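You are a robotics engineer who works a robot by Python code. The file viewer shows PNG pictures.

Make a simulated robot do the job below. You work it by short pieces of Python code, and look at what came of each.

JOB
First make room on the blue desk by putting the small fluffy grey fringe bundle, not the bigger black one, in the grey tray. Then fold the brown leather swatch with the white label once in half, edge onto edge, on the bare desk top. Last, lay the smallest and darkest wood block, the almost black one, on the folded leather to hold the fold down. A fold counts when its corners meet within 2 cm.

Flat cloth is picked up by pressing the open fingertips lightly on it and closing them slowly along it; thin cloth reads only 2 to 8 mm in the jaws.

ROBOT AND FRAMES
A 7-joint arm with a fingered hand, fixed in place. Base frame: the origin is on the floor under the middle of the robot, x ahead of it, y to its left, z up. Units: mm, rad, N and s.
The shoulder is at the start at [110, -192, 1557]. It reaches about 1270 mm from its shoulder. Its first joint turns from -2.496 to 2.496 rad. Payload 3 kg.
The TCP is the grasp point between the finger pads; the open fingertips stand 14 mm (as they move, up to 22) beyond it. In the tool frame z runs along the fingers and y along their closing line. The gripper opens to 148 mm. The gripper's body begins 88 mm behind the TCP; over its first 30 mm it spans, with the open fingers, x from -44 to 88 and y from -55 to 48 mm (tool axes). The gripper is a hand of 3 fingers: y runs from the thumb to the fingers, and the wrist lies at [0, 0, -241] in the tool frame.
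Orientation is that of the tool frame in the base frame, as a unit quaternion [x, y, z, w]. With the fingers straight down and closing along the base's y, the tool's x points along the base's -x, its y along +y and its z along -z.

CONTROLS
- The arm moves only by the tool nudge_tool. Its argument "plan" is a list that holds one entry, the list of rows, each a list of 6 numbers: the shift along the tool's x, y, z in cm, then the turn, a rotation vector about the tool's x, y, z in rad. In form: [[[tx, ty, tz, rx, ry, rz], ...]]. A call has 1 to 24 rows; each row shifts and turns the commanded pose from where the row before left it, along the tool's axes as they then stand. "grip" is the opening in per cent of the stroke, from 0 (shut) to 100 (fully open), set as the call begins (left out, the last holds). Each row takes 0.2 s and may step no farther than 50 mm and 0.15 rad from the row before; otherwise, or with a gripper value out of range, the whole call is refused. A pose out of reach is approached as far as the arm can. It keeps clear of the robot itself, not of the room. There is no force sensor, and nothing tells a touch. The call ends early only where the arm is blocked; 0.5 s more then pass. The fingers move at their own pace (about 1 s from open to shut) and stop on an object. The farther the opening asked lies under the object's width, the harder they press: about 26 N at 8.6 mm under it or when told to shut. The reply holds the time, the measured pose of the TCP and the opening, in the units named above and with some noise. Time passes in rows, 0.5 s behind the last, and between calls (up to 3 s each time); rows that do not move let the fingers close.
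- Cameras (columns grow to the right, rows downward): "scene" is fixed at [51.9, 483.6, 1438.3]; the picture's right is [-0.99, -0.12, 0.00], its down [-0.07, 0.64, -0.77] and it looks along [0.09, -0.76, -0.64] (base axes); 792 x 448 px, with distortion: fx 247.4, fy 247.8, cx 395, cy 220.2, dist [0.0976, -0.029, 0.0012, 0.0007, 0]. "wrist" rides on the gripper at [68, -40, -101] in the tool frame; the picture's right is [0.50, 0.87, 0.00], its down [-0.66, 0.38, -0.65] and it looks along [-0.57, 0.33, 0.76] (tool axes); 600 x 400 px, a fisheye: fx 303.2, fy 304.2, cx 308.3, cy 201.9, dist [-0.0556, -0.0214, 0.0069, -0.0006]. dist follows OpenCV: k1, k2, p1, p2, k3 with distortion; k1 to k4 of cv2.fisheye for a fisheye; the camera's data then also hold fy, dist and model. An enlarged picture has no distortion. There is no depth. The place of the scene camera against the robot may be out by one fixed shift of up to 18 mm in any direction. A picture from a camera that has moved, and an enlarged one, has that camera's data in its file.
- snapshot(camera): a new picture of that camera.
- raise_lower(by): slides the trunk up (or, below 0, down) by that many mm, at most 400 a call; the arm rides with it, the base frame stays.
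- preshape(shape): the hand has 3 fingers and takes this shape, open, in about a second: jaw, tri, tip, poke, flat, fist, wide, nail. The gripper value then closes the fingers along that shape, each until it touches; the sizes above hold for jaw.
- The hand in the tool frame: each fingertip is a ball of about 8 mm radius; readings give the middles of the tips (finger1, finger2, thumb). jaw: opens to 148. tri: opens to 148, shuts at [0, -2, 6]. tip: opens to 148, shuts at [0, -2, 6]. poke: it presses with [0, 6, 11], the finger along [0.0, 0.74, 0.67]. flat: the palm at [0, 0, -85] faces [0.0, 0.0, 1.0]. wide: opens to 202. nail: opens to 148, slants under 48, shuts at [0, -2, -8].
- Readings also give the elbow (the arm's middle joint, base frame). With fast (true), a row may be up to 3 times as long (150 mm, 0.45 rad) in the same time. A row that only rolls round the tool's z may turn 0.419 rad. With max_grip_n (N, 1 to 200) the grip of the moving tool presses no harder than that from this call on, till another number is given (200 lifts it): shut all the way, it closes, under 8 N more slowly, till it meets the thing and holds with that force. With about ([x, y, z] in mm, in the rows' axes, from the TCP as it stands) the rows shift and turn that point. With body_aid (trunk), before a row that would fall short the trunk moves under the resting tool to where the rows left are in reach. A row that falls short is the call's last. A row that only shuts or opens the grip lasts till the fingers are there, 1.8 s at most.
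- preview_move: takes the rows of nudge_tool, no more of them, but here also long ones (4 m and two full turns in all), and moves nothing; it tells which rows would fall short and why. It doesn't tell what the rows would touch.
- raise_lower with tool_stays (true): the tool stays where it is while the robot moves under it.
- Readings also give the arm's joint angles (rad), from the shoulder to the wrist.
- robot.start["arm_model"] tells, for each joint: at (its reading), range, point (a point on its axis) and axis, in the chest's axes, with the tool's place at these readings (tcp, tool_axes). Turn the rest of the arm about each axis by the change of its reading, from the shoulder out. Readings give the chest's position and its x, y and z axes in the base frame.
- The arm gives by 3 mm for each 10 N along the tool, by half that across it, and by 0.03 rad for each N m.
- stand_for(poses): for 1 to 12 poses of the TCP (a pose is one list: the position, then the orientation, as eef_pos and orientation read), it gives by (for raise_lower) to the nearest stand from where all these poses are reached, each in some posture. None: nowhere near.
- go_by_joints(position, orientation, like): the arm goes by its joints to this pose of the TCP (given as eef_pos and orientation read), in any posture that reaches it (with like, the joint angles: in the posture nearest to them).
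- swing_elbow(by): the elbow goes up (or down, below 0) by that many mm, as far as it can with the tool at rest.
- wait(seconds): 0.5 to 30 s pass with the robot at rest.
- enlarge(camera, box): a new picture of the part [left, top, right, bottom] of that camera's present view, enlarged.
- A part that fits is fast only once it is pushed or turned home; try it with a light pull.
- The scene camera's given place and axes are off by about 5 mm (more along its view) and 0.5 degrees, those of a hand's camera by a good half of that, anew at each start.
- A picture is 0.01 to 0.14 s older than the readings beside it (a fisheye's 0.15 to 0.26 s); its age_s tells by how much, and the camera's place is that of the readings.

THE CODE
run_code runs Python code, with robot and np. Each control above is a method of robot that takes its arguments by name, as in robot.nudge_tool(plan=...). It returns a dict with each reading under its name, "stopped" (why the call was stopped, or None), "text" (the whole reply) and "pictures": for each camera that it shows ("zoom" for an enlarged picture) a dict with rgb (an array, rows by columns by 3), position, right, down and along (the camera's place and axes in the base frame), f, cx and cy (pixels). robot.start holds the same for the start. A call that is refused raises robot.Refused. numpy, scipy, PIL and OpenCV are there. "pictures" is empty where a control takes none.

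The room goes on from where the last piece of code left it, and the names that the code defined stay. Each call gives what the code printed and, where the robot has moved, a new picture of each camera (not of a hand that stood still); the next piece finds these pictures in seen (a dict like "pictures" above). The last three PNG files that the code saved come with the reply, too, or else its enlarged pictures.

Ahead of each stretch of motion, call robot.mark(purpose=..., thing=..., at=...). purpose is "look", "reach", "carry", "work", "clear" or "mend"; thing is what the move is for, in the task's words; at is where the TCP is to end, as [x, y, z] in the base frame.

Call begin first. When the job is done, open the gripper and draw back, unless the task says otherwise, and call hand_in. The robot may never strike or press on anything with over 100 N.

Request:
begin()

```text
The code runs in /workdir/runs/start0.
time_s: 0.0
eef_pos: [691.1, 301.7, 1017.7]
orientation: [0.0, 1.0, 0.0, 0.001]
gripper_width: 148.1
shape: jaw
fingertips: [[70.7, 41.0, 6.7], [-71.5, 40.5, 6.6], [0.0, -82.1, 6.3]]
joint angles: [-0.113, 0.653, -0.454, -0.164, 0.328, -0.393, -0.717]
elbow: [542.4, 133.1, 1446.5]
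trunk travel left (down, up): [-675.0, 215.0]
chest position: [2.5, -1.6, 1471.7]
chest axes: [[1.0, 0.0004, -0.002], [-0.0004, 1.0, 0.0], [0.002, 0.0, 1.0]]
at 0 s; pictures: scene, wrist
```

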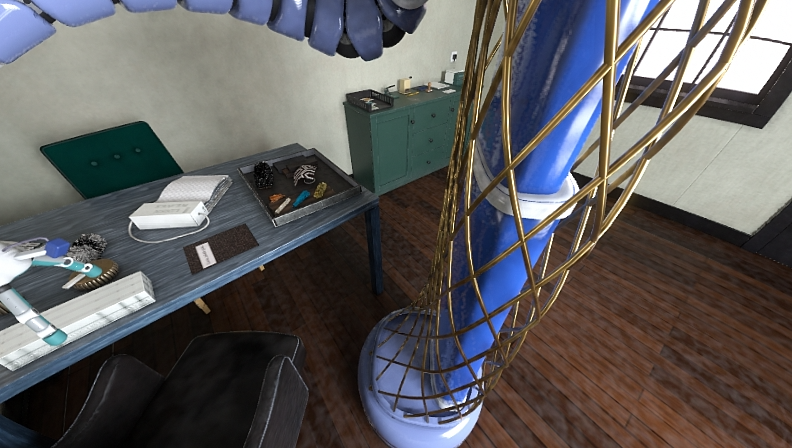

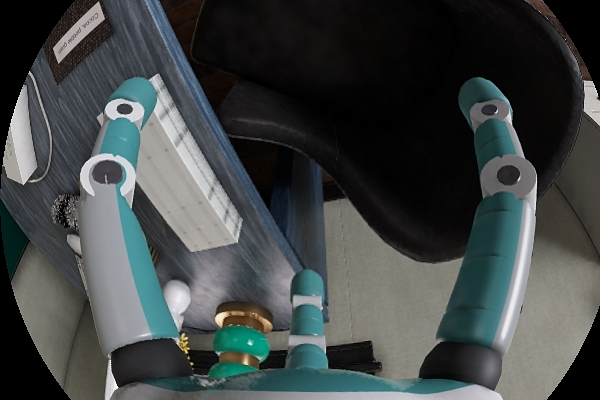

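```python
import numpy as np, cv2
from PIL import Image
print(robot.start.keys())
for k,v in robot.start.items():
    if k not in('pictures',): print(k, v)
for k,v in robot.start['pictures'].items():
    print(k,{a:b for a,b in v.items() if a!='rgb'})
r=robot.enlarge(camera='scene',box=[0,130,200,330])
r=robot.enlarge(camera='scene',box=[110,140,270,300])
r=robot.enlarge(camera='scene',box=[230,130,390,250])
print({a:b for a,b in r['pictures']['zoom'].items() if a!='rgb'})
```

```text
dict_keys(['stopped', 'text', 'time_s', 'eef_pos', 'orientation', 'gripper_width', 'shape', 'fingertips', 'joint angles', 'elbow', 'trunk travel left (down, up)', 'chest position', 'chest axes', 'pictures', 'arm_model'])
stopped None
text time_s: 0.0
eef_pos: [691.1, 301.7, 1017.7]
orientation: [0.0, 1.0, 0.0, 0.001]
gripper_width: 148.1
shape: jaw
fingertips: [[70.7, 41.0, 6.7], [-71.5, 40.5, 6.6], [0.0, -82.1, 6.3]]
joint angles: [-0.113, 0.653, -0.454, -0.164, 0.328, -0.393, -0.717]
elbow: [542.4, 133.1, 1446.5]
trunk travel left (down, up): [-675.0, 215.0]
chest position: [2.5, -1.6, 1471.7]
chest axes: [[1.0, 0.0004, -0.002], [-0.0004, 1.0, 0.0], [0.002, 0.0, 1.0]]
time_s 0.0
eef_pos [691.1, 301.7, 1017.7]
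orientation [0.0, 1.0, 0.0, 0.001]
gripper_width 148.1
shape jaw
fingertips [[70.7, 41.0, 6.7], [-71.5, 40.5, 6.6], [0.0, -82.1, 6.3]]
joint angles [-0.113, 0.653, -0.454, -0.164, 0.328, -0.393, -0.717]
elbow [542.4, 133.1, 1446.5]
trunk travel left (down, up) [-675.0, 215.0]
chest position [2.5, -1.6, 1471.7]
chest axes [[1.0, 0.0004, -0.002], [-0.0004, 1.0, 0.0], [0.002, 0.0, 1.0]]
arm_model {'at': [-0.11345, 0.65328, -0.45309, -0.16424, 0.32777, -0.3934, -0.71803], 'range': [[-2.46091, 2.46091], [-0.41888, 0.64577], [-0.62832, 0.62832], [-0.29671, 0.64577], [-2.86234, 2.86234], [-0.68068, 0.68068], [-3.00197, 3.00197]], 'point': [[106.9, -192.0, 85.3], [231.6, -177.8, -83.4], [366.4, -127.4, -25.8], [540.2, 132.8, -25.2], [588.6, 188.2, -55.3], [687.4, 300.8, -210.5], [687.6, 300.8, -270.5]], 'axis': [[0.002, 0.0, -1.0], [0.3396, -2.9807, 0.0008], [0.7573, 0.0858, -1.8491], [3.1718, -2.121, 1.2005], [0.6092, 0.6966, -0.3789], [2.26, -1.9729, 0.0069], [0.0031, 0.0001, -1.0]], 'slides': [False, False, False, False, False, False, False], 'tcp': [688.1, 300.8, -451.1], 'tool_axes': [[-1.0, -0.0003, -0.0031], [-0.0003, 1.0, 0.0001], [0.0031, 0.0001, -1.0]]}
scene {'position': array([  51.9,  483.6, 1438.3]), 'right': array([-0.9932, -0.1163,  0.    ]), 'down': array([-0.0747,  0.6375, -0.7668]), 'along': array([ 0.0892, -0.7616, -0.6419]), 'f': 247.4, 'cx': 395.0, 'cy': 220.2, 'fy': 247.8, 'dist': array([ 0.0976, -0.029 ,  0.0012,  0.0007,  0.    ]), 'model': 'radial', 'age_s': 0.091}
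wrist {'position': array([ 622.9,  261.4, 1116.8]), 'right': array([-0.5004,  0.8658,  0.0009]), 'down': array([0.6552, 0.378 , 0.6541]), 'along': array([ 0.5659,  0.3279, -0.7565]), 'f': 303.2, 'cx': 308.3, 'cy': 201.9, 'fy': 304.2, 'dist': array([-0.0556, -0.0214,  0.0069, -0.0006]), 'model': 'fisheye', 'age_s': 0.236}
{'position': array([  51.9,  483.6, 1438.3]), 'right': array([-0.9932, -0.1163,  0.    ]), 'down': array([-0.0747,  0.6375, -0.7668]), 'along': array([ 0.0892, -0.7616, -0.6419]), 'f': 931.6, 'cx': 705.4, 'cy': 335.3, 'age_s': 0.091}
at 0 s; pictures: 002_zoom.png, 003_zoom.png, 004_zoom.png
```

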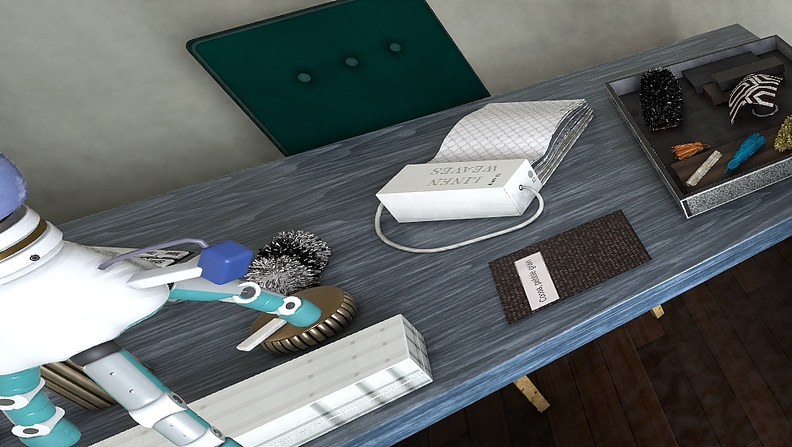

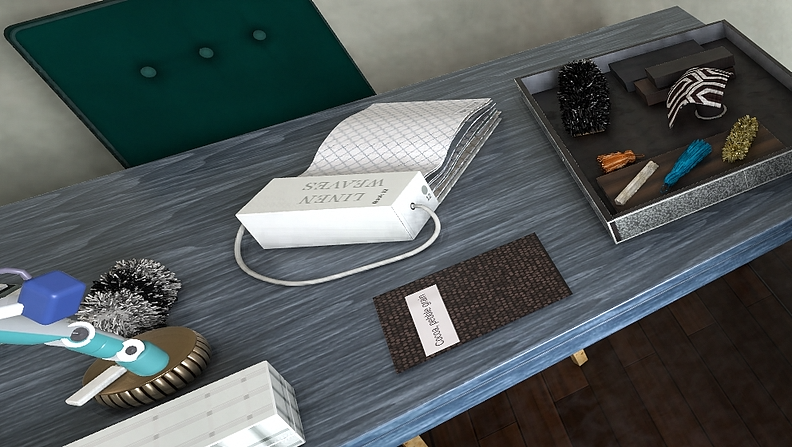

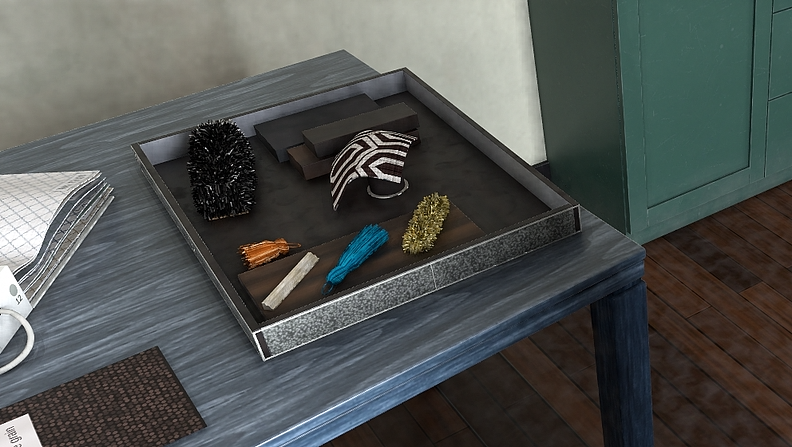

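```python
r=robot.enlarge(camera='scene',box=[50,220,140,300])
r=robot.enlarge(camera='scene',box=[265,145,335,200])
r=robot.enlarge(camera='wrist',box=[0,0,300,400])
```

```text
at 0 s; pictures: 005_zoom.png, 006_zoom.png, 007_zoom.png
```

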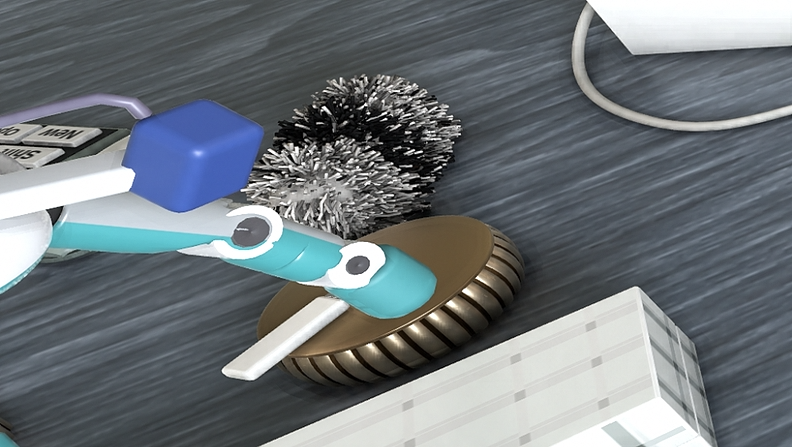

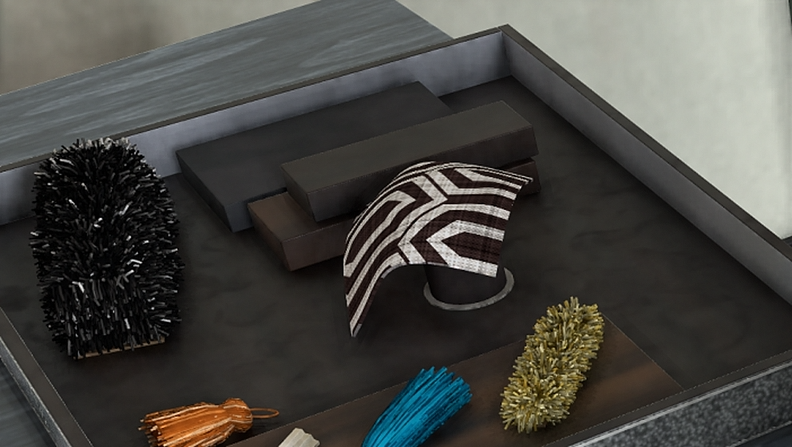

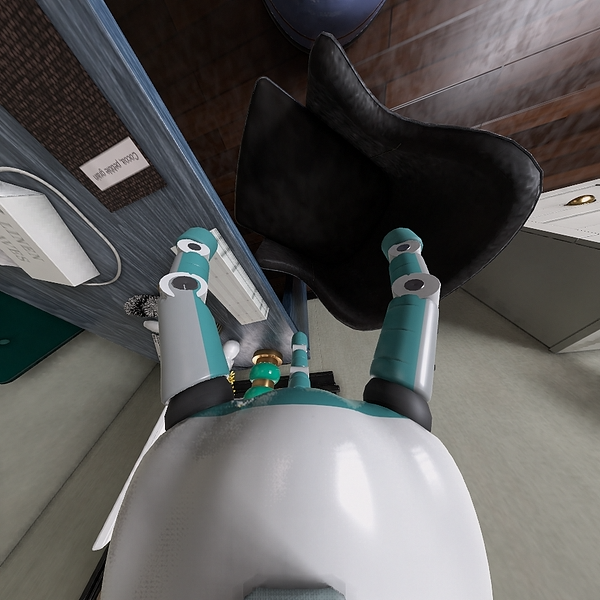

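```python
from scipy.spatial.transform import Rotation as Rot
def ray(c,u,v):
    fx=c['f'];fy=c.get('fy',fx)
    K=np.array([[fx,0,c['cx']],[0,fy,c['cy']],[0,0,1.]])
    p=np.array([[[u,v]]],float)
    m=c.get('model')
    if m=='fisheye': x,y=cv2.fisheye.undistortPoints(p,K,np.array(c['dist'],float))[0,0]
    elif m=='radial': x,y=cv2.undistortPointsIter(p,K,np.array(c['dist'],float),None,None,(3,100,1e-9))[0,0]
    else: x,y=(u-c['cx'])/fx,(v-c['cy'])/fy
    d=x*np.array(c['right'])+y*np.array(c['down'])+np.array(c['along'])
    return np.array(c['position'],float),d/np.linalg.norm(d)
def onz(c,u,v,z):
    o,d=ray(c,u,v);return o+d*(z-o[2])/d[2]
def proj(c,P):
    P=np.atleast_2d(np.array(P,float))-np.array(c['position'])
    Q=np.stack([P@np.array(c['right']),P@np.array(c['down']),P@np.array(c['along'])],1)
    fx=c['f'];fy=c.get('fy',fx)
    K=np.array([[fx,0,c['cx']],[0,fy,c['cy']],[0,0,1.]])
    m=c.get('model')
    if m=='fisheye': return cv2.fisheye.projectPoints(Q[None],np.zeros(3),np.zeros(3),K,np.array(c['dist'],float))[0][0]
    return cv2.projectPoints(Q,np.zeros(3),np.zeros(3),K,np.array(c['dist'],float) if m else None)[0][:,0]
def tri(*obs):
    A=np.zeros((3,3));b=np.zeros(3);rs=[]
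    for c,u,v in obs:
        o,d=ray(c,u,v);M=np.eye(3)-np.outer(d,d);A+=M;b+=M@o;rs.append((o,M))
    P=np.linalg.solve(A,b)
    return P,[round(float(np.linalg.norm(M@(P-o))),1) for o,M in rs]
def zoom(cam,box,name=None):
    z=robot.enlarge(camera=cam,box=box)['pictures']['zoom']
    return z
np.set_printoptions(precision=1,suppress=True)
S0=robot.start['pictures']['scene'];W0=robot.start['pictures']['wrist']
zs1=zoom('scene',[175,215,265,285])
zw1=zoom('wrist',[20,0,140,100])
zw2=zoom('wrist',[20,160,140,280])
for z in (zs1,zw1,zw2): print({a:b for a,b in z.items() if a!='rgb'},z['rgb'].shape)
```

```text
{'position': array([  51.9,  483.6, 1438.3]), 'right': array([-1. , -0.1,  0. ]), 'down': array([-0.1,  0.6, -0.8]), 'along': array([ 0.1, -0.8, -0.6]), 'f': 1627.3, 'cx': 1499.0, 'cy': 34.1, 'age_s': 0.091} (447, 792, 3)
{'position': array([ 622.9,  261.4, 1116.8]), 'right': array([-0.5,  0.9,  0. ]), 'down': array([0.7, 0.4, 0.7]), 'along': array([ 0.6,  0.3, -0.8]), 'f': 345.3, 'cx': 740.4, 'cy': 740.4, 'age_s': 0.236} (600, 600, 3)
{'position': array([ 622.9,  261.4, 1116.8]), 'right': array([-0.5,  0.9,  0. ]), 'down': array([0.7, 0.4, 0.7]), 'along': array([ 0.6,  0.3, -0.8]), 'f': 524.2, 'cx': 933.7, 'cy': 238.0, 'age_s': 0.236} (600, 600, 3)
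at 0 s; pictures: 008_zoom.png, 009_zoom.png, 010_zoom.png
```

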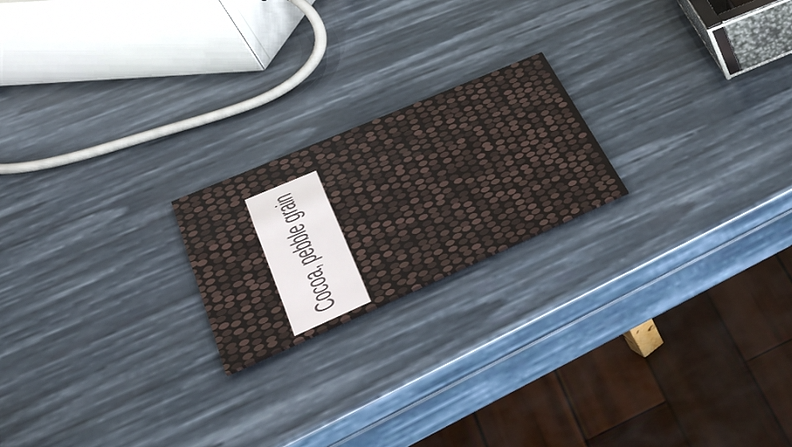

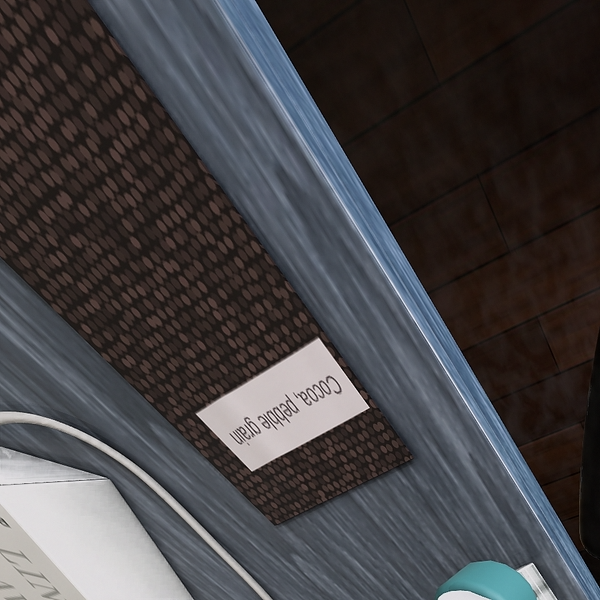

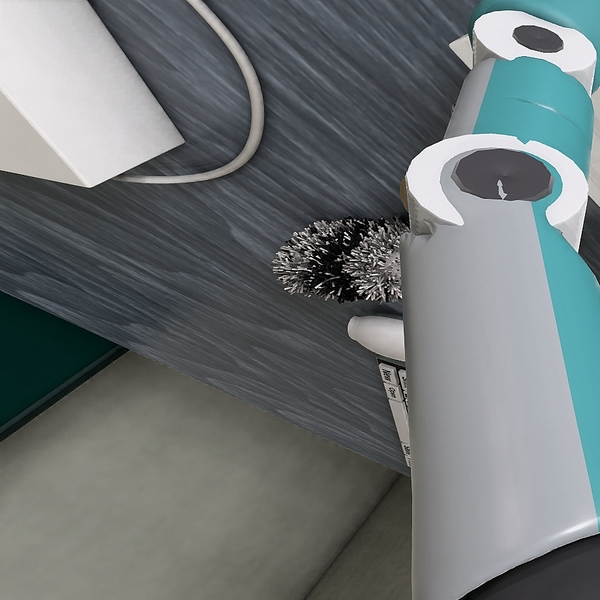

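```python
np.set_printoptions(precision=3,suppress=True)
prs=[((172,201),(275,524)),((227,375),(413,458)),((245.5,199),(252,471)),((316.5,170.5),(195,412)),((371,301),(319,337)),((295,335),(369,406))]
for a,b in prs: print(tri((zs1,*a),(zw1,*b)))
zs2=zoom('scene',[50,220,140,300])
print('grey',tri((zs2,325,190),(zw2,385,262)))
print('black',tri((zs2,375,130),(zw2,325,260)))
```

```text
(array([873.682, -67.072, 769.184]), [6.0, 6.0])
(array([759.564,  40.103, 768.193]), [4.2, 4.2])
(array([836.816, -75.917, 766.393]), [5.9, 5.9])
(array([ 812.524, -102.733,  765.735]), [5.8, 5.8])
(array([718.486, -14.44 , 766.512]), [5.1, 5.1])
(array([741.16 ,  13.175, 768.991]), [4.8, 4.8])
grey (array([983.738,  78.943, 884.7  ]), [2.8, 2.8])
black (array([1113.134,  -15.7  ,  816.98 ]), [4.6, 4.6])
at 0 s; pictures: 011_zoom.png
```

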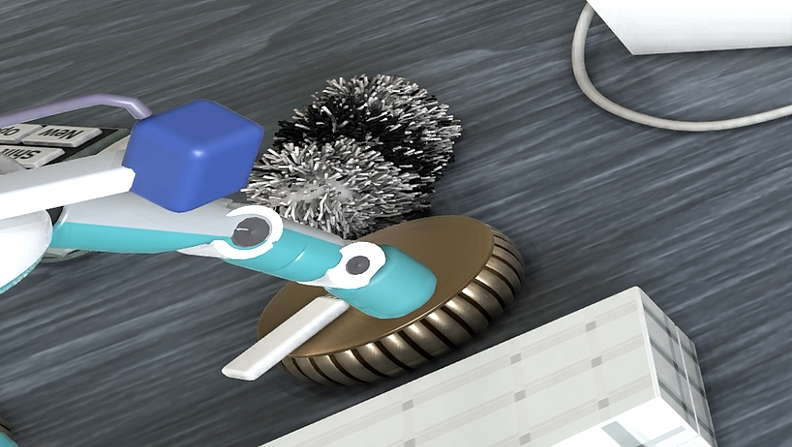

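```python
def ortho(c,x0,x1,y0,y1,z,res=1.0,grid=100,fn=None,bright=1.0):
    # image: up = +x, left = +y
    xs=np.arange(x1,x0,-res);ys=np.arange(y1,y0,-res)
    X,Y=np.meshgrid(xs,ys,indexing='ij')
    P=np.stack([X.ravel(),Y.ravel(),np.full(X.size,z)],1)
    uv=proj(c,P).reshape(X.shape+(2,)).astype(np.float32)
    im=cv2.remap(np.ascontiguousarray(c['rgb']),uv[...,0],uv[...,1],cv2.INTER_CUBIC)
    if bright!=1: im=(255*(im/255.)**(1/bright)).astype(np.uint8)
    if grid:
        for x in np.arange(np.ceil(x0/grid)*grid,x1,grid):
            r=int(round((x1-x)/res));ov=im.copy();cv2.line(ov,(0,r),(im.shape[1],r),(255,255,0),1);im=cv2.addWeighted(ov,.4,im,.6,0);cv2.putText(im,str(int(x)),(2,r-2),0,.4,(255,255,0),1)
        for y in np.arange(np.ceil(y0/grid)*grid,y1,grid):
            cc=int(round((y1-y)/res));ov=im.copy();cv2.line(ov,(cc,0),(cc,im.shape[0]),(255,255,0),1);im=cv2.addWeighted(ov,.4,im,.6,0);cv2.putText(im,str(int(y)),(cc+2,12),0,.4,(255,255,0),1)
    if fn: Image.fromarray(im).save(fn)
    return im
zbig=zoom('scene',[0,130,390,350])
ortho(zbig,100,1500,-1100,500,765,res=1.6,fn='o1.png')
for p in [(172,201),(227,375),(629,193),(541,53)]: print(onz(zs1,*p,765))
```

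```text
[884.903 -78.347 765.   ]
[764.936  32.954 765.   ]
[ 627.624 -114.926  765.   ]
[ 748.197 -225.831  765.   ]
at 0 s; pictures: o1.png
```

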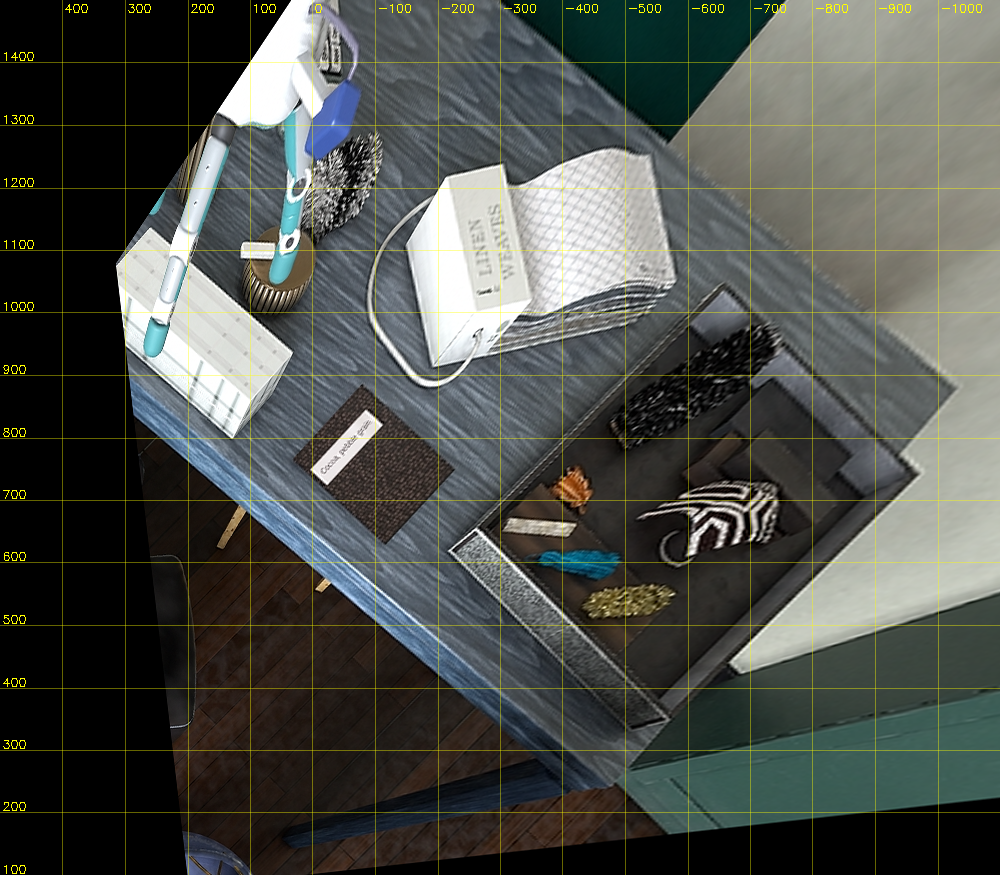

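```python
def Rdown(yaw_deg):
    # yaw 0: tool x=-X, y=+Y, z=-Z ; yaw is about base +z
    return Rot.from_euler('z',yaw_deg,degrees=True)*Rot.from_quat([0,1,0,0])
def pose(p,R): return list(map(float,p))+list(map(float,R.as_quat()))
for nm,p in [('bundle',(1120,0,790)),('leather1',(820,-30,775)),('leather2',(690,-170,775)),('tray',(560,-580,800)),('block',(700,-750,810))]:
    for yaw in (-135,-90,-45,0,45,90,135,180):
        try:
            r=robot.stand_for(poses=[pose(p,Rdown(yaw))])
            print(nm,yaw,r['text'][:150].replace('\n',' | '))
        except Exception as e: print(nm,yaw,e)
zw3=zoom('wrist',[130,230,330,400])
```

```text
bundle -135 by: None
bundle -90 by: None
bundle -45 by: None
bundle 0 by: None
bundle 45 by: None
bundle 90 by: None
bundle 135 by: None
bundle 180 by: None
leather1 -135 by: -200.0
leather1 -90 by: -200.0
leather1 -45 by: -200.0
leather1 0 by: -200.0
leather1 45 by: -200.0
leather1 90 by: -200.0
leather1 135 by: -200.0
leather1 180 by: -200.0
leather2 -135 by: 0.0
leather2 -90 by: 0.0
leather2 -45 by: 0.0
leather2 0 by: 0.0
leather2 45 by: 0.0
leather2 90 by: 0.0
leather2 135 by: 0.0
leather2 180 by: 0.0
tray -135 by: 0.0
tray -90 by: 0.0
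tray -45 by: 0.0
tray 0 by: 0.0
tray 45 by: 0.0
tray 90 by: 0.0
tray 135 by: 0.0
tray 180 by: 0.0
block -135 by: -400.0
block -90 by: -400.0
block -45 by: -400.0
block 0 by: -400.0
block 45 by: -400.0
block 90 by: -400.0
block 135 by: -400.0
block 180 by: -400.0
at 0 s; pictures: scene, wrist, 053_zoom.png
```

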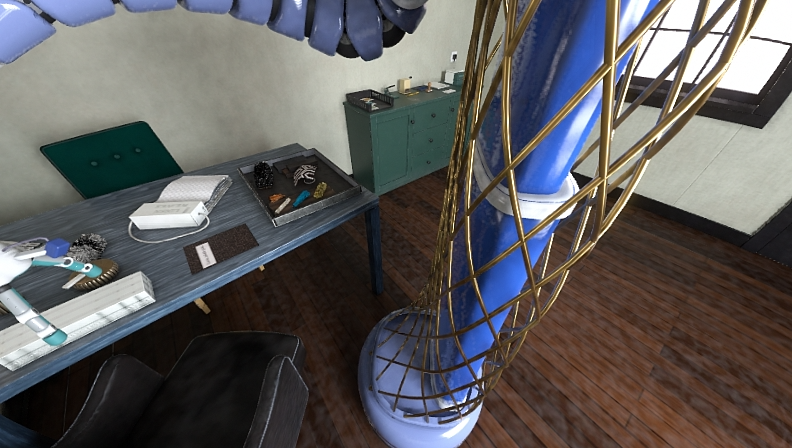

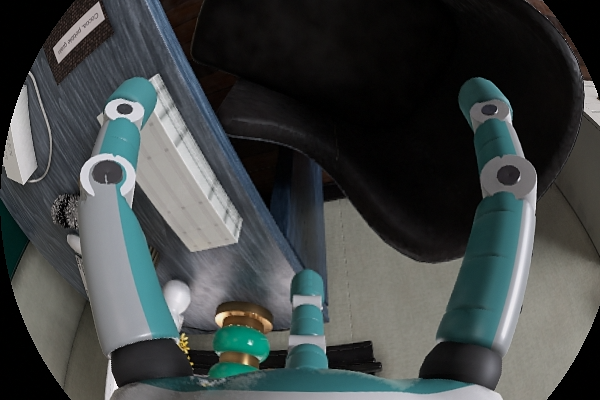

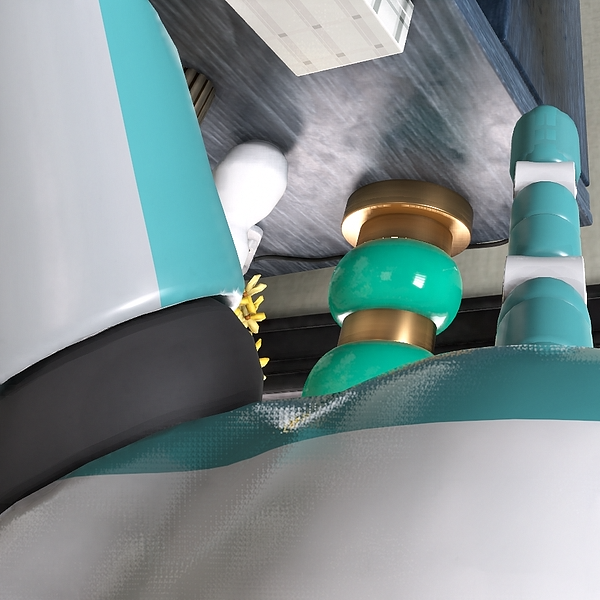

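```python
from scipy.optimize import least_squares
AM=robot.start['arm_model']
q_at=np.array(AM['at']);q_rng=np.array(AM['range']);J_pt=np.array(AM['point']);J_ax=np.array(AM['axis'])
def fk(q,chest):
    R=np.eye(3);t=np.zeros(3);pts=[]
    for i in range(7):
        pts.append(R@J_pt[i]+t+chest)
        Ri=Rot.from_rotvec(J_ax[i]*(q[i]-q_at[i])).as_matrix()
        t=R@(J_pt[i]-Ri@J_pt[i])+t;R=R@Ri
    return R@np.array(AM['tcp'])+t+chest,Rot.from_matrix(R@np.array(AM['tool_axes']).T),np.array(pts)
chest0=np.array(robot.start['chest position'])
print(fk(q_at,chest0))
def ik(p,R,chest,q0=None):
    q0=q_at if q0 is None else q0
    q0=np.clip(q0,q_rng[:,0]+1e-3,q_rng[:,1]-1e-3)
    def f(q):
        pp,RR,_=fk(q,chest)
        return np.r_[pp-p,300*(RR*R.inv()).as_rotvec(),0.3*(q-q0)]
    s=least_squares(f,q0,bounds=(q_rng[:,0],q_rng[:,1]))
    return s.x,np.linalg.norm(s.fun[:6])
def Rtilt(yaw,tilt,az):
    # fingers lean by tilt deg toward azimuth az (deg)
    a=np.radians(az);ax=np.array([np.sin(a),-np.cos(a),0])
    return Rot.from_rotvec(ax*np.radians(tilt))*Rdown(yaw)
print(Rtilt(0,20,0).as_matrix()[:,2])
for x in (1050,1100,1150):
  for tilt in (0,10,20,30,40):
    R=Rtilt(0,tilt,10)
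    r=robot.stand_for(poses=[pose((x,0,795),R)])
    es=[round(ik(np.array([x,0,795.]),R,chest0+[0,0,dz])[1]) for dz in (0,-100,-200,-300,-400,-500,-600)]
    print(x,tilt,r['text'][:20].split('\n')[0],es)
```

```text
(array([ 690.6,  299.2, 1020.6]), Rotation.from_matrix(array([[-1.   , -0.   ,  0.003],
                            [-0.   ,  1.   ,  0.   ],
                            [-0.003,  0.   , -1.   ]])), array([[ 109.4, -193.6, 1557. ],
       [ 234.1, -179.4, 1388.3],
       [ 368.9, -129. , 1445.9],
       [ 542.7,  131.2, 1446.5],
       [ 591.1,  186.6, 1416.4],
       [ 689.9,  299.2, 1261.2],
       [ 690.1,  299.2, 1201.2]]))
[ 0.342  0.    -0.94 ]
1050 0 by: None [126, 96, 76, 65, 65, 74, 98]
1050 10 by: None [99, 66, 44, 33, 32, 41, 64]
1050 20 by: None [75, 39, 15, 2, 0, 9, 31]
1050 30 by: -500.0 [55, 15, 0, 0, 0, 0, 0]
1050 40 by: -400.0 [40, 0, 0, 0, 0, 0, 0]
1100 0 by: None [164, 134, 114, 104, 103, 112, 132]
1100 10 by: None [138, 106, 84, 72, 71, 79, 99]
1100 20 by: None [114, 79, 55, 42, 39, 47, 66]
1100 30 by: None [95, 56, 28, 13, 9, 15, 34]
1100 40 by: -500.0 [80, 37, 5, 0, 0, 0, 2]
1150 0 by: None [203, 173, 153, 143, 142, 150, 168]
1150 10 by: None [177, 145, 124, 112, 110, 117, 135]
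1150 20 by: None [155, 120, 96, 82, 79, 85, 103]
1150 30 by: None [136, 98, 70, 54, 49, 55, 71]
1150 40 by: None [122, 80, 48, 29, 22, 25, 40]
at 0 s; pictures: scene, wrist
```

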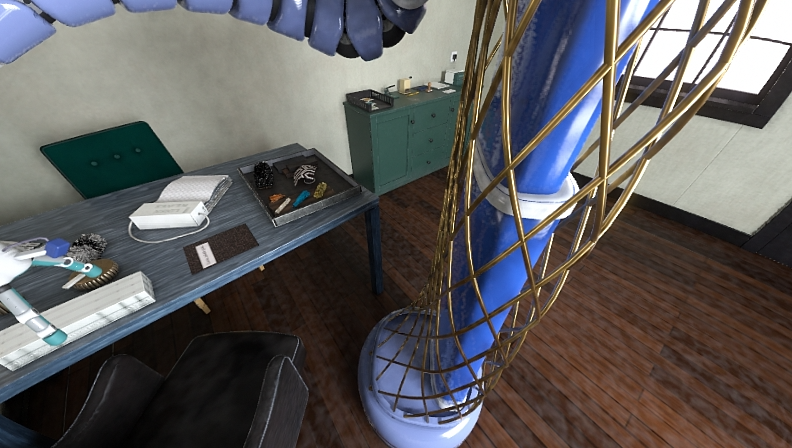

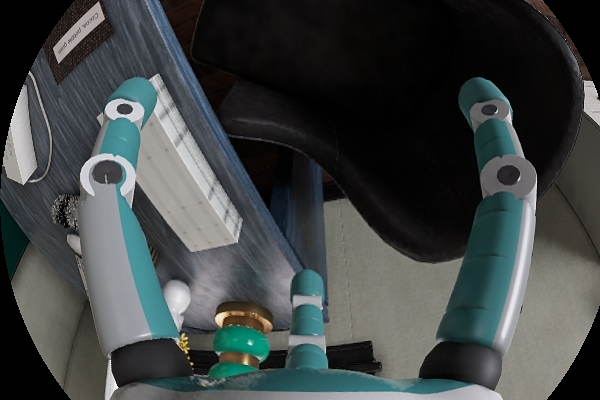

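```python
for z in (790,810,830,850): print(z,onz(zs2,325,190,z),onz(zw2,385,262,z),'| black',onz(zs2,375,130,z),onz(zw2,325,260,z))
print('brass', onz(zs2,380,285,795),onz(zs2,380,285,815))
ch=chest0+[0,0,-400]
q,e=ik(np.array([691.1,301.7,1017.7]),Rdown(0),ch);print(q,e);print(fk(q,ch)[2])
for yaw in (-180,-135,-90,-45,0,45,90,135,180):
    qq=q.copy();qq[6]=np.clip(q[6]-np.radians(yaw),-2.9,2.9)
    q2,e=ik(np.array([980,0,930.]),Rtilt(yaw,35,10),ch,qq);print(yaw,q2,round(e,1))
```

```text
790 [1147.741    5.756  790.   ] [1125.877    9.365  790.   ] | black [1167.964  -42.629  790.   ] [1148.605  -34.742  790.   ]
810 [1113.935   20.498  810.   ] [1095.095   24.789  810.   ] | black [1133.534  -26.394  810.   ] [1116.432  -16.618  810.   ]
830 [1080.128   35.239  830.   ] [1064.313   40.214  830.   ] | black [1099.103  -10.16   830.   ] [1084.26     1.506  830.   ]
850 [1046.322   49.981  850.   ] [1033.531   55.638  850.   ] | black [1064.673    6.074  850.   ] [1052.087   19.629  850.   ]
brass [1037.095   69.069  795.   ] [1006.466   81.957  815.   ]
[ 0.181  0.646 -0.501  0.157  0.556 -0.681 -0.392] 131.0405103462603
[[ 109.4   -193.6   1157.   ]
 [ 232.874 -216.076  988.298]
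 [ 377.734 -207.194 1042.755]
 [ 600.631   12.064 1030.349]
 [ 625.602   62.635 1086.355]
 [ 705.85   247.103 1164.195]
 [ 708.428  266.019 1107.313]]
-180 [ 0.619  0.646 -0.559  0.137  0.108 -0.567  2.185] 0.0
-135 [ 0.619  0.646 -0.559  0.137  0.108 -0.567  1.4  ] 0.0
-90 [ 0.619  0.646 -0.558  0.137  0.108 -0.567  0.614] 0.0
-45 [ 0.619  0.646 -0.558  0.137  0.108 -0.567 -0.171] 0.0
0 [ 0.619  0.646 -0.558  0.137  0.108 -0.567 -0.957] 0.0
45 [ 0.619  0.646 -0.558  0.137  0.108 -0.567 -1.742] 0.0
90 [ 0.619  0.646 -0.558  0.137  0.108 -0.567 -2.527] 0.0
135 [ 0.662  0.646 -0.628  0.143 -0.    -0.56  -3.002] 77.6
180 [ 0.462  0.646 -0.628 -0.119 -0.931 -0.177 -3.002] 232.2
at 0 s; pictures: none, as the robot has not moved
```

```python
def ikbest(p,R,chest):
    best=None
    az=np.arctan2(p[1]+192,p[0]-110)
    for q0 in ([0.7-az,0.6,-0.5,0.1,0.1,-0.5,0],[-az,0.5,0,0.2,0,-0.3,0],[0.5-az,.6,-.45,-.16,.33,-.39,0],[-0.7-az,0.6,0.5,0.1,-0.1,-0.5,0]):
        for q7 in (-1.5,1.5):
            q0=np.array(q0,float);q0[6]=q7
            q,e=ik(np.array(p,float),R,chest,q0)
            if best is None or e<best[1]: best=(q,e)
            if e<0.5: return best
    return best
for nm,p,R in [('look',(900,0,1020),Rtilt(-90,30,10)),('look2',(960,0,960),Rtilt(-90,35,10)),('b1',(1080,35,830),Rtilt(-90,35,12)),('b2',(1120,15,795),Rtilt(-90,45,12)),('l1',(820,-30,775),Rdown(0)),('l1h',(760,-90,880),Rdown(0)),('l2',(690,-170,775),Rdown(0)),('tray',(560,-580,800),Rdown(0)),('trayh',(560,-580,930),Rdown(0)),('block',(680,-720,810),Rdown(0)),('blockh',(680,-720,930),Rdown(0))]:
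    print(nm,[round(ikbest(p,R,chest0+[0,0,dz])[1]) for dz in (0,-100,-200,-300,-400,-500)])
```

```text
look [0, 0, 0, 0, 9, 69]
look2 [0, 0, 0, 0, 0, 0]
b1 [61, 23, 0, 0, 0, 0]
b2 [95, 49, 15, 0, 0, 0]
l1 [0, 0, 0, 0, 0, 31]
l1h [0, 0, 31, 25, 56, 119]
l2 [0, 0, 18, 83, 86, 103]
tray [0, 0, 34, 82, 76, 103]
trayh [0, 68, 81, 80, 116, 163]
block [0, 0, 0, 0, 0, 42]
blockh [0, 0, 0, 0, 57, 124]
at 0 s; pictures: none, as the robot has not moved
```

```python
from scipy.spatial.transform import Slerp
ST={'p':np.array(robot.start['eef_pos'],float),'R':Rot.from_quat(robot.start['orientation']),'last':robot.start}
def path_poses(wps,v=45.,w=0.135,ease=True,blend=0.0):
    P=[ST['p']]+[np.array(a,float) for a,b in wps];Rs=[ST['R']]
    for a,b in wps: Rs.append(Rs[-1] if b is None else b)
    d=[max(np.linalg.norm(P[i+1]-P[i])/v,(Rs[i+1]*Rs[i].inv()).magnitude()/w,1e-6) for i in range(len(wps))]
    s=np.r_[0,np.cumsum(d)];L=s[-1]
    sl=Slerp(s,Rot.concatenate(Rs))
    if ease and L>2.5:
        n=int(np.ceil(L+1.3));wt=np.ones(n);wt[0]=wt[-1]=0.45
        if n>5: wt[1]=wt[-2]=0.9
    else:
        n=max(1,int(np.ceil(L)));wt=np.ones(n)
    ss=np.minimum(np.cumsum(wt)/wt.sum()*L,L)
    PP=np.array(P)
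    def at(t): return np.array([np.interp(t,s,PP[:,k]) for k in range(3)])
    out=[]
    for t in ss:
        b=min(blend,t,L-t)
        p=np.mean([at(x) for x in np.linspace(t-b,t+b,11)],0) if b>0 else at(t)
        out.append((p,sl(t)))
    return out
def to_rows(poses):
    p,R=ST['p'],ST['R'];rows=[]
    for p2,R2 in poses:
        rows.append(list(map(float,np.r_[R.inv().apply(p2-p)/10,(R.inv()*R2).as_rotvec()])));p,R=p2,R2
    return rows
def report(r):
    ST['last']=r
    Rm=Rot.from_quat(r['orientation'])
    print('t',r['time_s'],'pos',r['eef_pos'],'err',np.round(np.array(r['eef_pos'])-ST['p'],1),'ang',np.round((Rm*ST['R'].inv()).as_rotvec(),3),'w',r['gripper_width'],'q',r['joint angles'],'stop',r['stopped'])
def run_poses(poses,**kw):
    r=None
    for i in range(0,len(poses),24):
        ch=poses[i:i+24]
        r=robot.nudge_tool(plan=[to_rows(ch)],**kw)
        ST['p'],ST['R']=ch[-1]
        report(r)
        if r['stopped']: print(r['text']);break
    return r
def move(wps,v=45.,w=0.135,ease=True,blend=0.0,**kw):
    return run_poses(path_poses(wps,v,w,ease,blend),**kw)
def preview(wps,**kw):
    ps=path_poses(wps,**kw);print(len(ps),'rows')
    print(robot.preview_move(plan=[to_rows(ps[:24])])['text'])
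wps=[((955,0,980),Rtilt(-140,35,10))]
preview(wps)
```

```text
20 rows
every row is in reach
fingertips at the last pose, as now bent (base frame): [[1024.0, 11.0, 1023.0], [937.0, -76.0, 952.0], [913.0, 64.0, 952.0]]
at 0 s; pictures: scene, wrist
```

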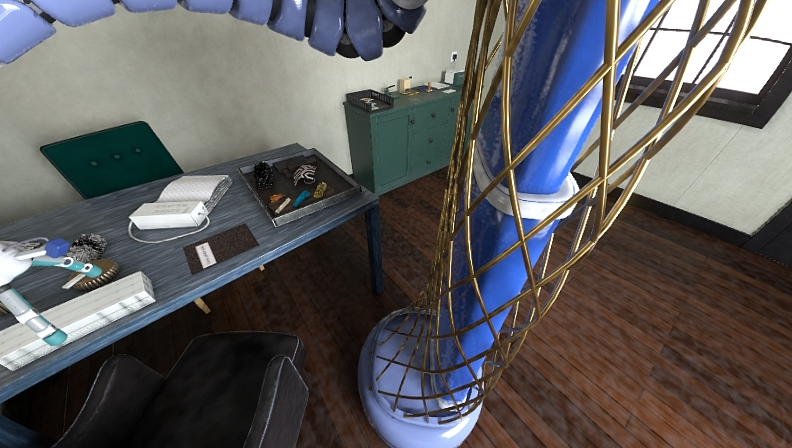

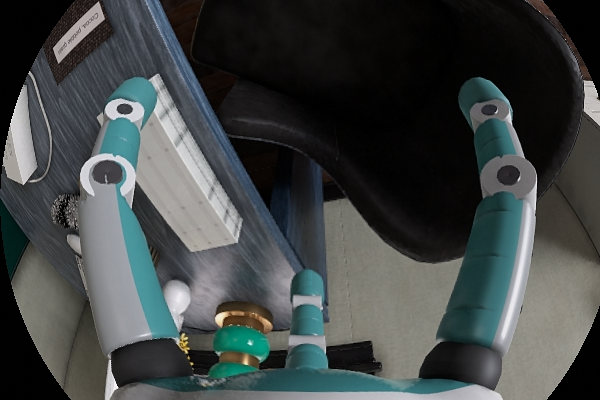

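```python
zs3=zoom('scene',[230,130,390,250]);zs4=zoom('scene',[265,145,335,200])
robot.mark(purpose='reach',thing='small fluffy grey fringe bundle',at=[955,0,980])
r=move(wps)
W1=robot.snapshot(camera='wrist')['pictures']['wrist']
zw4=zoom('wrist',[200,0,420,220])
zs5=zoom('scene',[20,210,140,310])
```

```text
t 8.1 pos [954.4, -0.3, 979.5] err [-0.6 -0.3 -0.5] ang [-0.     0.     0.002] w 148.1 q [0.222, 0.25, -0.4, 0.291, -0.578, -0.466, 0.974] stop None
at 8 s; pictures: scene, wrist, 074_zoom.png, 077_zoom.png, 078_zoom.png
```

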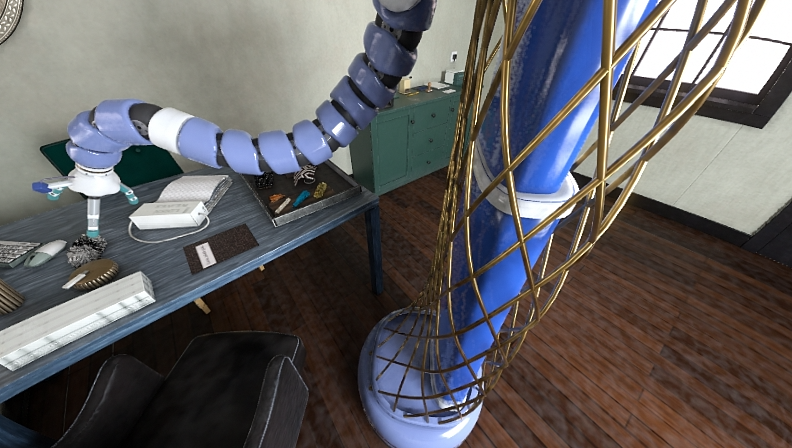

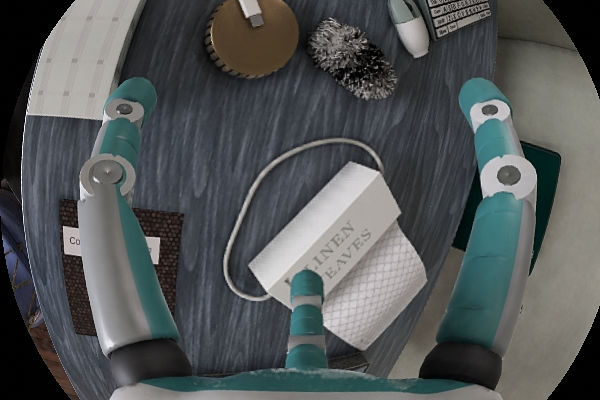

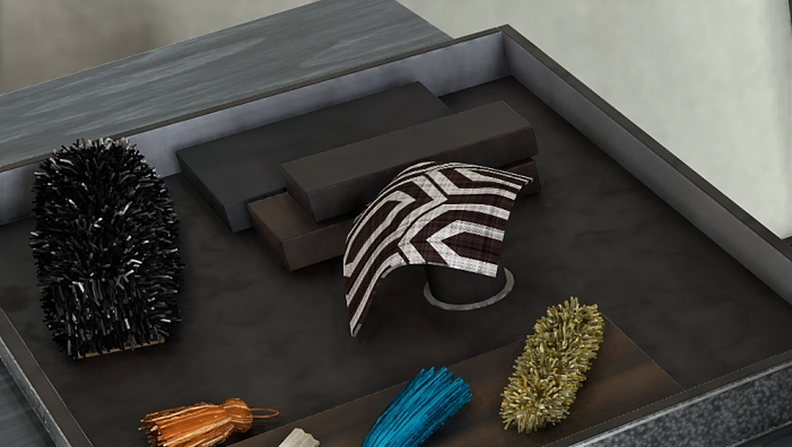

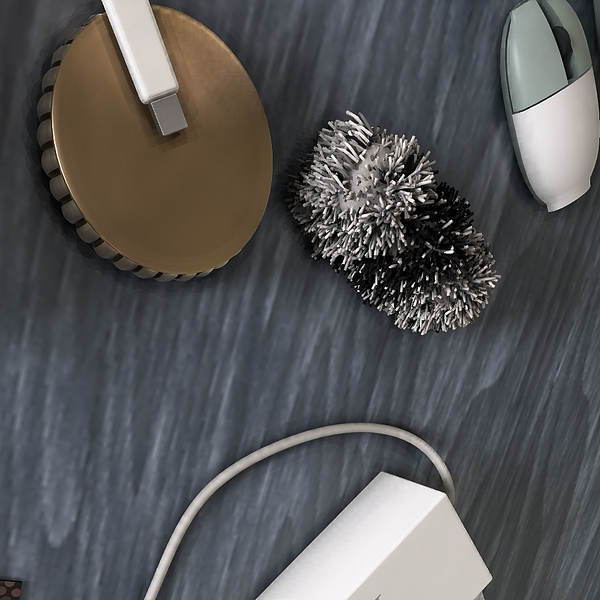

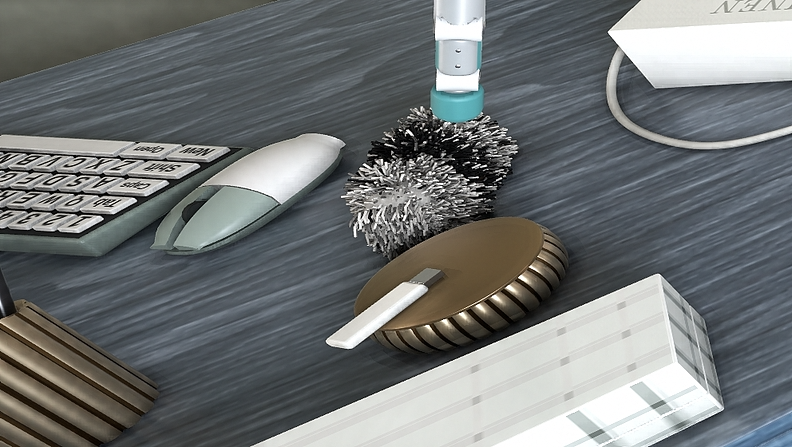

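```python
zw5=zoom('wrist',[295,5,405,110])
zs6=zoom('scene',[62,226,114,270])
im=zw5['rgb'];Image.fromarray((255*(im/255.)**0.6).astype(np.uint8)).resize((1000,1000),Image.LANCZOS).save('a.png')
im=zs6['rgb'];Image.fromarray((255*(im/255.)**0.6).astype(np.uint8)).save('b.png')
```

```text
at 8 s; pictures: a.png, b.png
```

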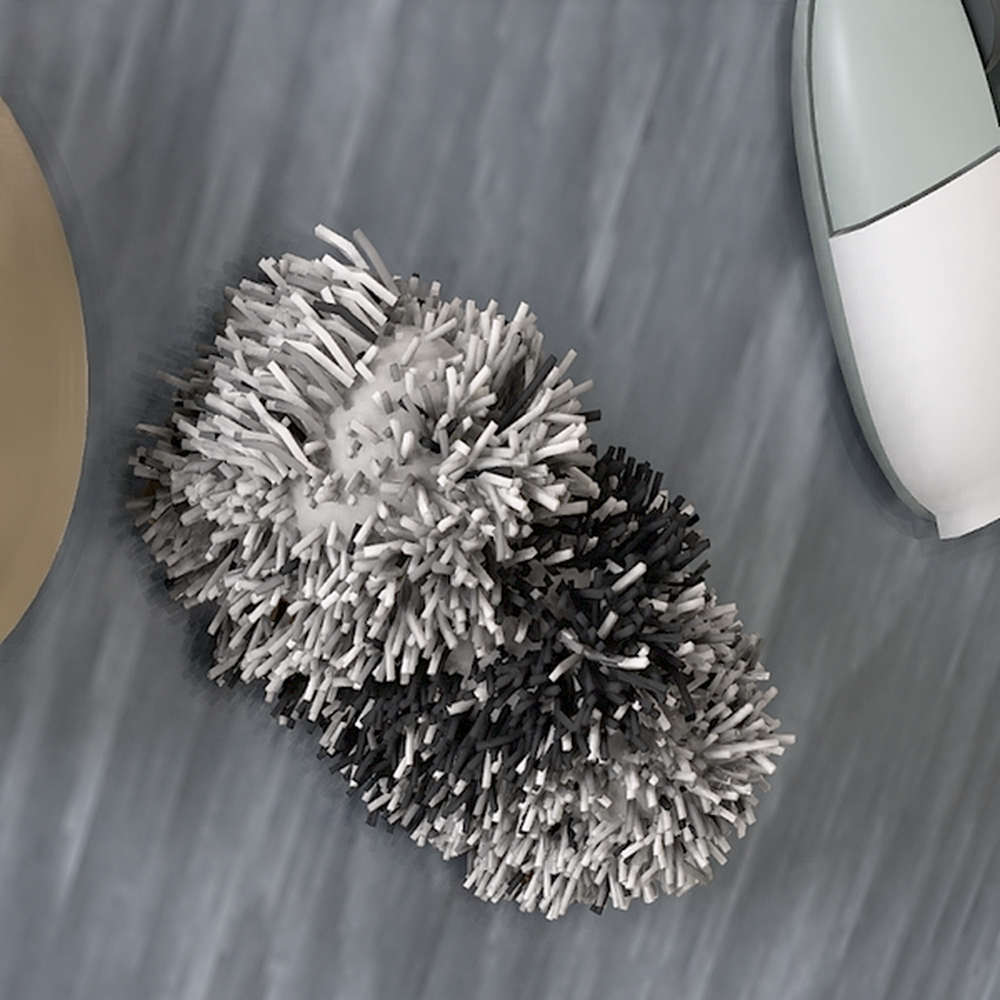

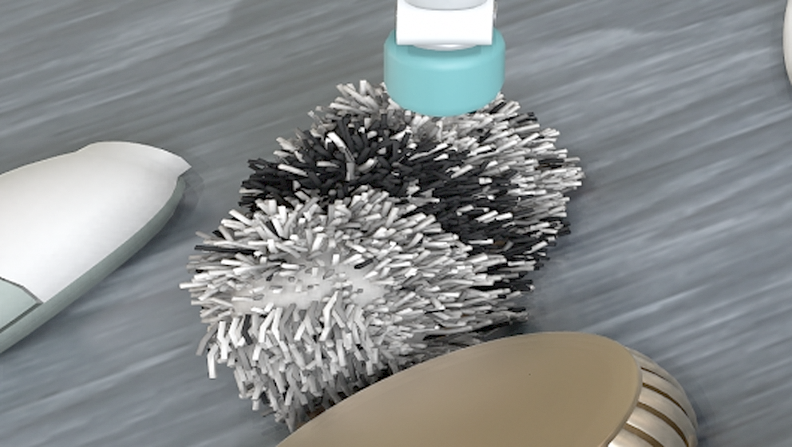

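```python
zw6=zoom('wrist',[50,185,200,345])
zw7=zoom('wrist',[210,120,440,360])
print('core',tri((zw5,360*.6,440*.6),(zs6,325,292)))
print('white strand',tri((zw5,640*.6,662*.6),(zs6,318,112)), tri((zw5,565*.6,636*.6),(zs6,352,178)))
print('usb',tri((zw4,176,131),(zs5,437,269)),tri((zw4,163,135),(zs5,441,270)))
print('mouse',tri((zw5,942*.6,538*.6),(zs6,191,168)))
```

```text
core (array([1108.56 ,   29.812,  815.5  ]), [4.1, 4.1])
white strand (array([1113.11 ,   -6.193,  858.717]), [2.9, 2.9]) (array([1126.528,   -5.825,  828.458]), [3.0, 3.0])
usb (array([1038.011,   76.343,  805.546]), [3.4, 3.4]) (array([1031.979,   77.285,  806.776]), [2.9, 2.9])
mouse (array([1252.599,  -35.391,  790.494]), [2.1, 2.1])
at 8 s; pictures: 082_zoom.png, 083_zoom.png
```

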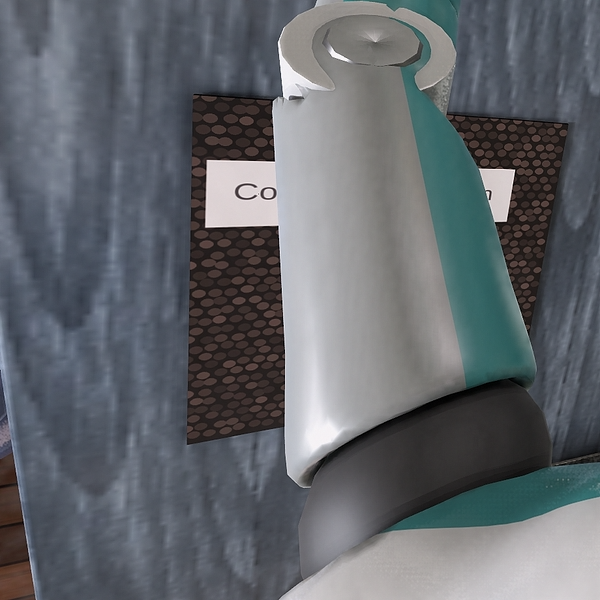

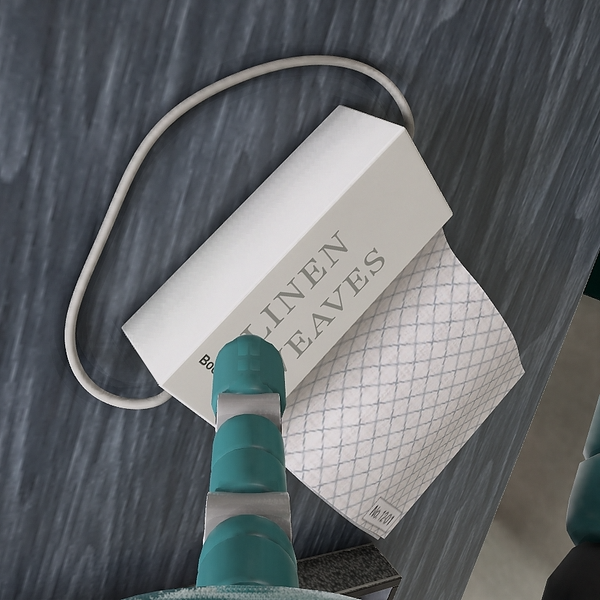

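```python
w6=[(573,123),(193,94),(508,222),(515,170)]
pts6=[(573,123),(193,94),(515,170),(508,222),(205.5,227),(206.5,160)]
Ps=[]
for (a,b),c in zip(prs,pts6):
    P,e=tri((zw1,*b),(zw6,*c));Ps.append(P);print(P,e, 'scene-on-that-z',onz(zs1,*a,P[2])-P)
print(onz(zw6,187,444,765))
a=ortho(zw4,960,1300,-150,150,765,res=0.5,grid=50,bright=1.3)
b=ortho(zw4,960,1300,-150,150,800,res=0.5,grid=50,bright=1.3)
Image.fromarray(np.hstack([a,b])).save('a.png')
```

```text
[882.623 -71.695 752.209] [2.6, 2.6] scene-on-that-z [ 18.106 -17.328   0.   ]
[763.173  42.3   760.025] [2.4, 2.4] scene-on-that-z [  7.032 -12.676   0.   ]
[839.551 -74.529 757.141] [1.7, 1.7] scene-on-that-z [ 13.803 -16.835   0.   ]
[ 815.019 -102.44   755.784] [1.7, 1.7] scene-on-that-z [ 14.585 -16.721   0.   ]
[720.107 -11.019 759.658] [2.0, 2.0] scene-on-that-z [  8.438 -14.96    0.   ]
[744.296  15.15  759.906] [2.4, 2.4] scene-on-that-z [  8.977 -14.297   0.   ]
[633.409 -99.491 765.   ]
at 8 s; pictures: a.png
```

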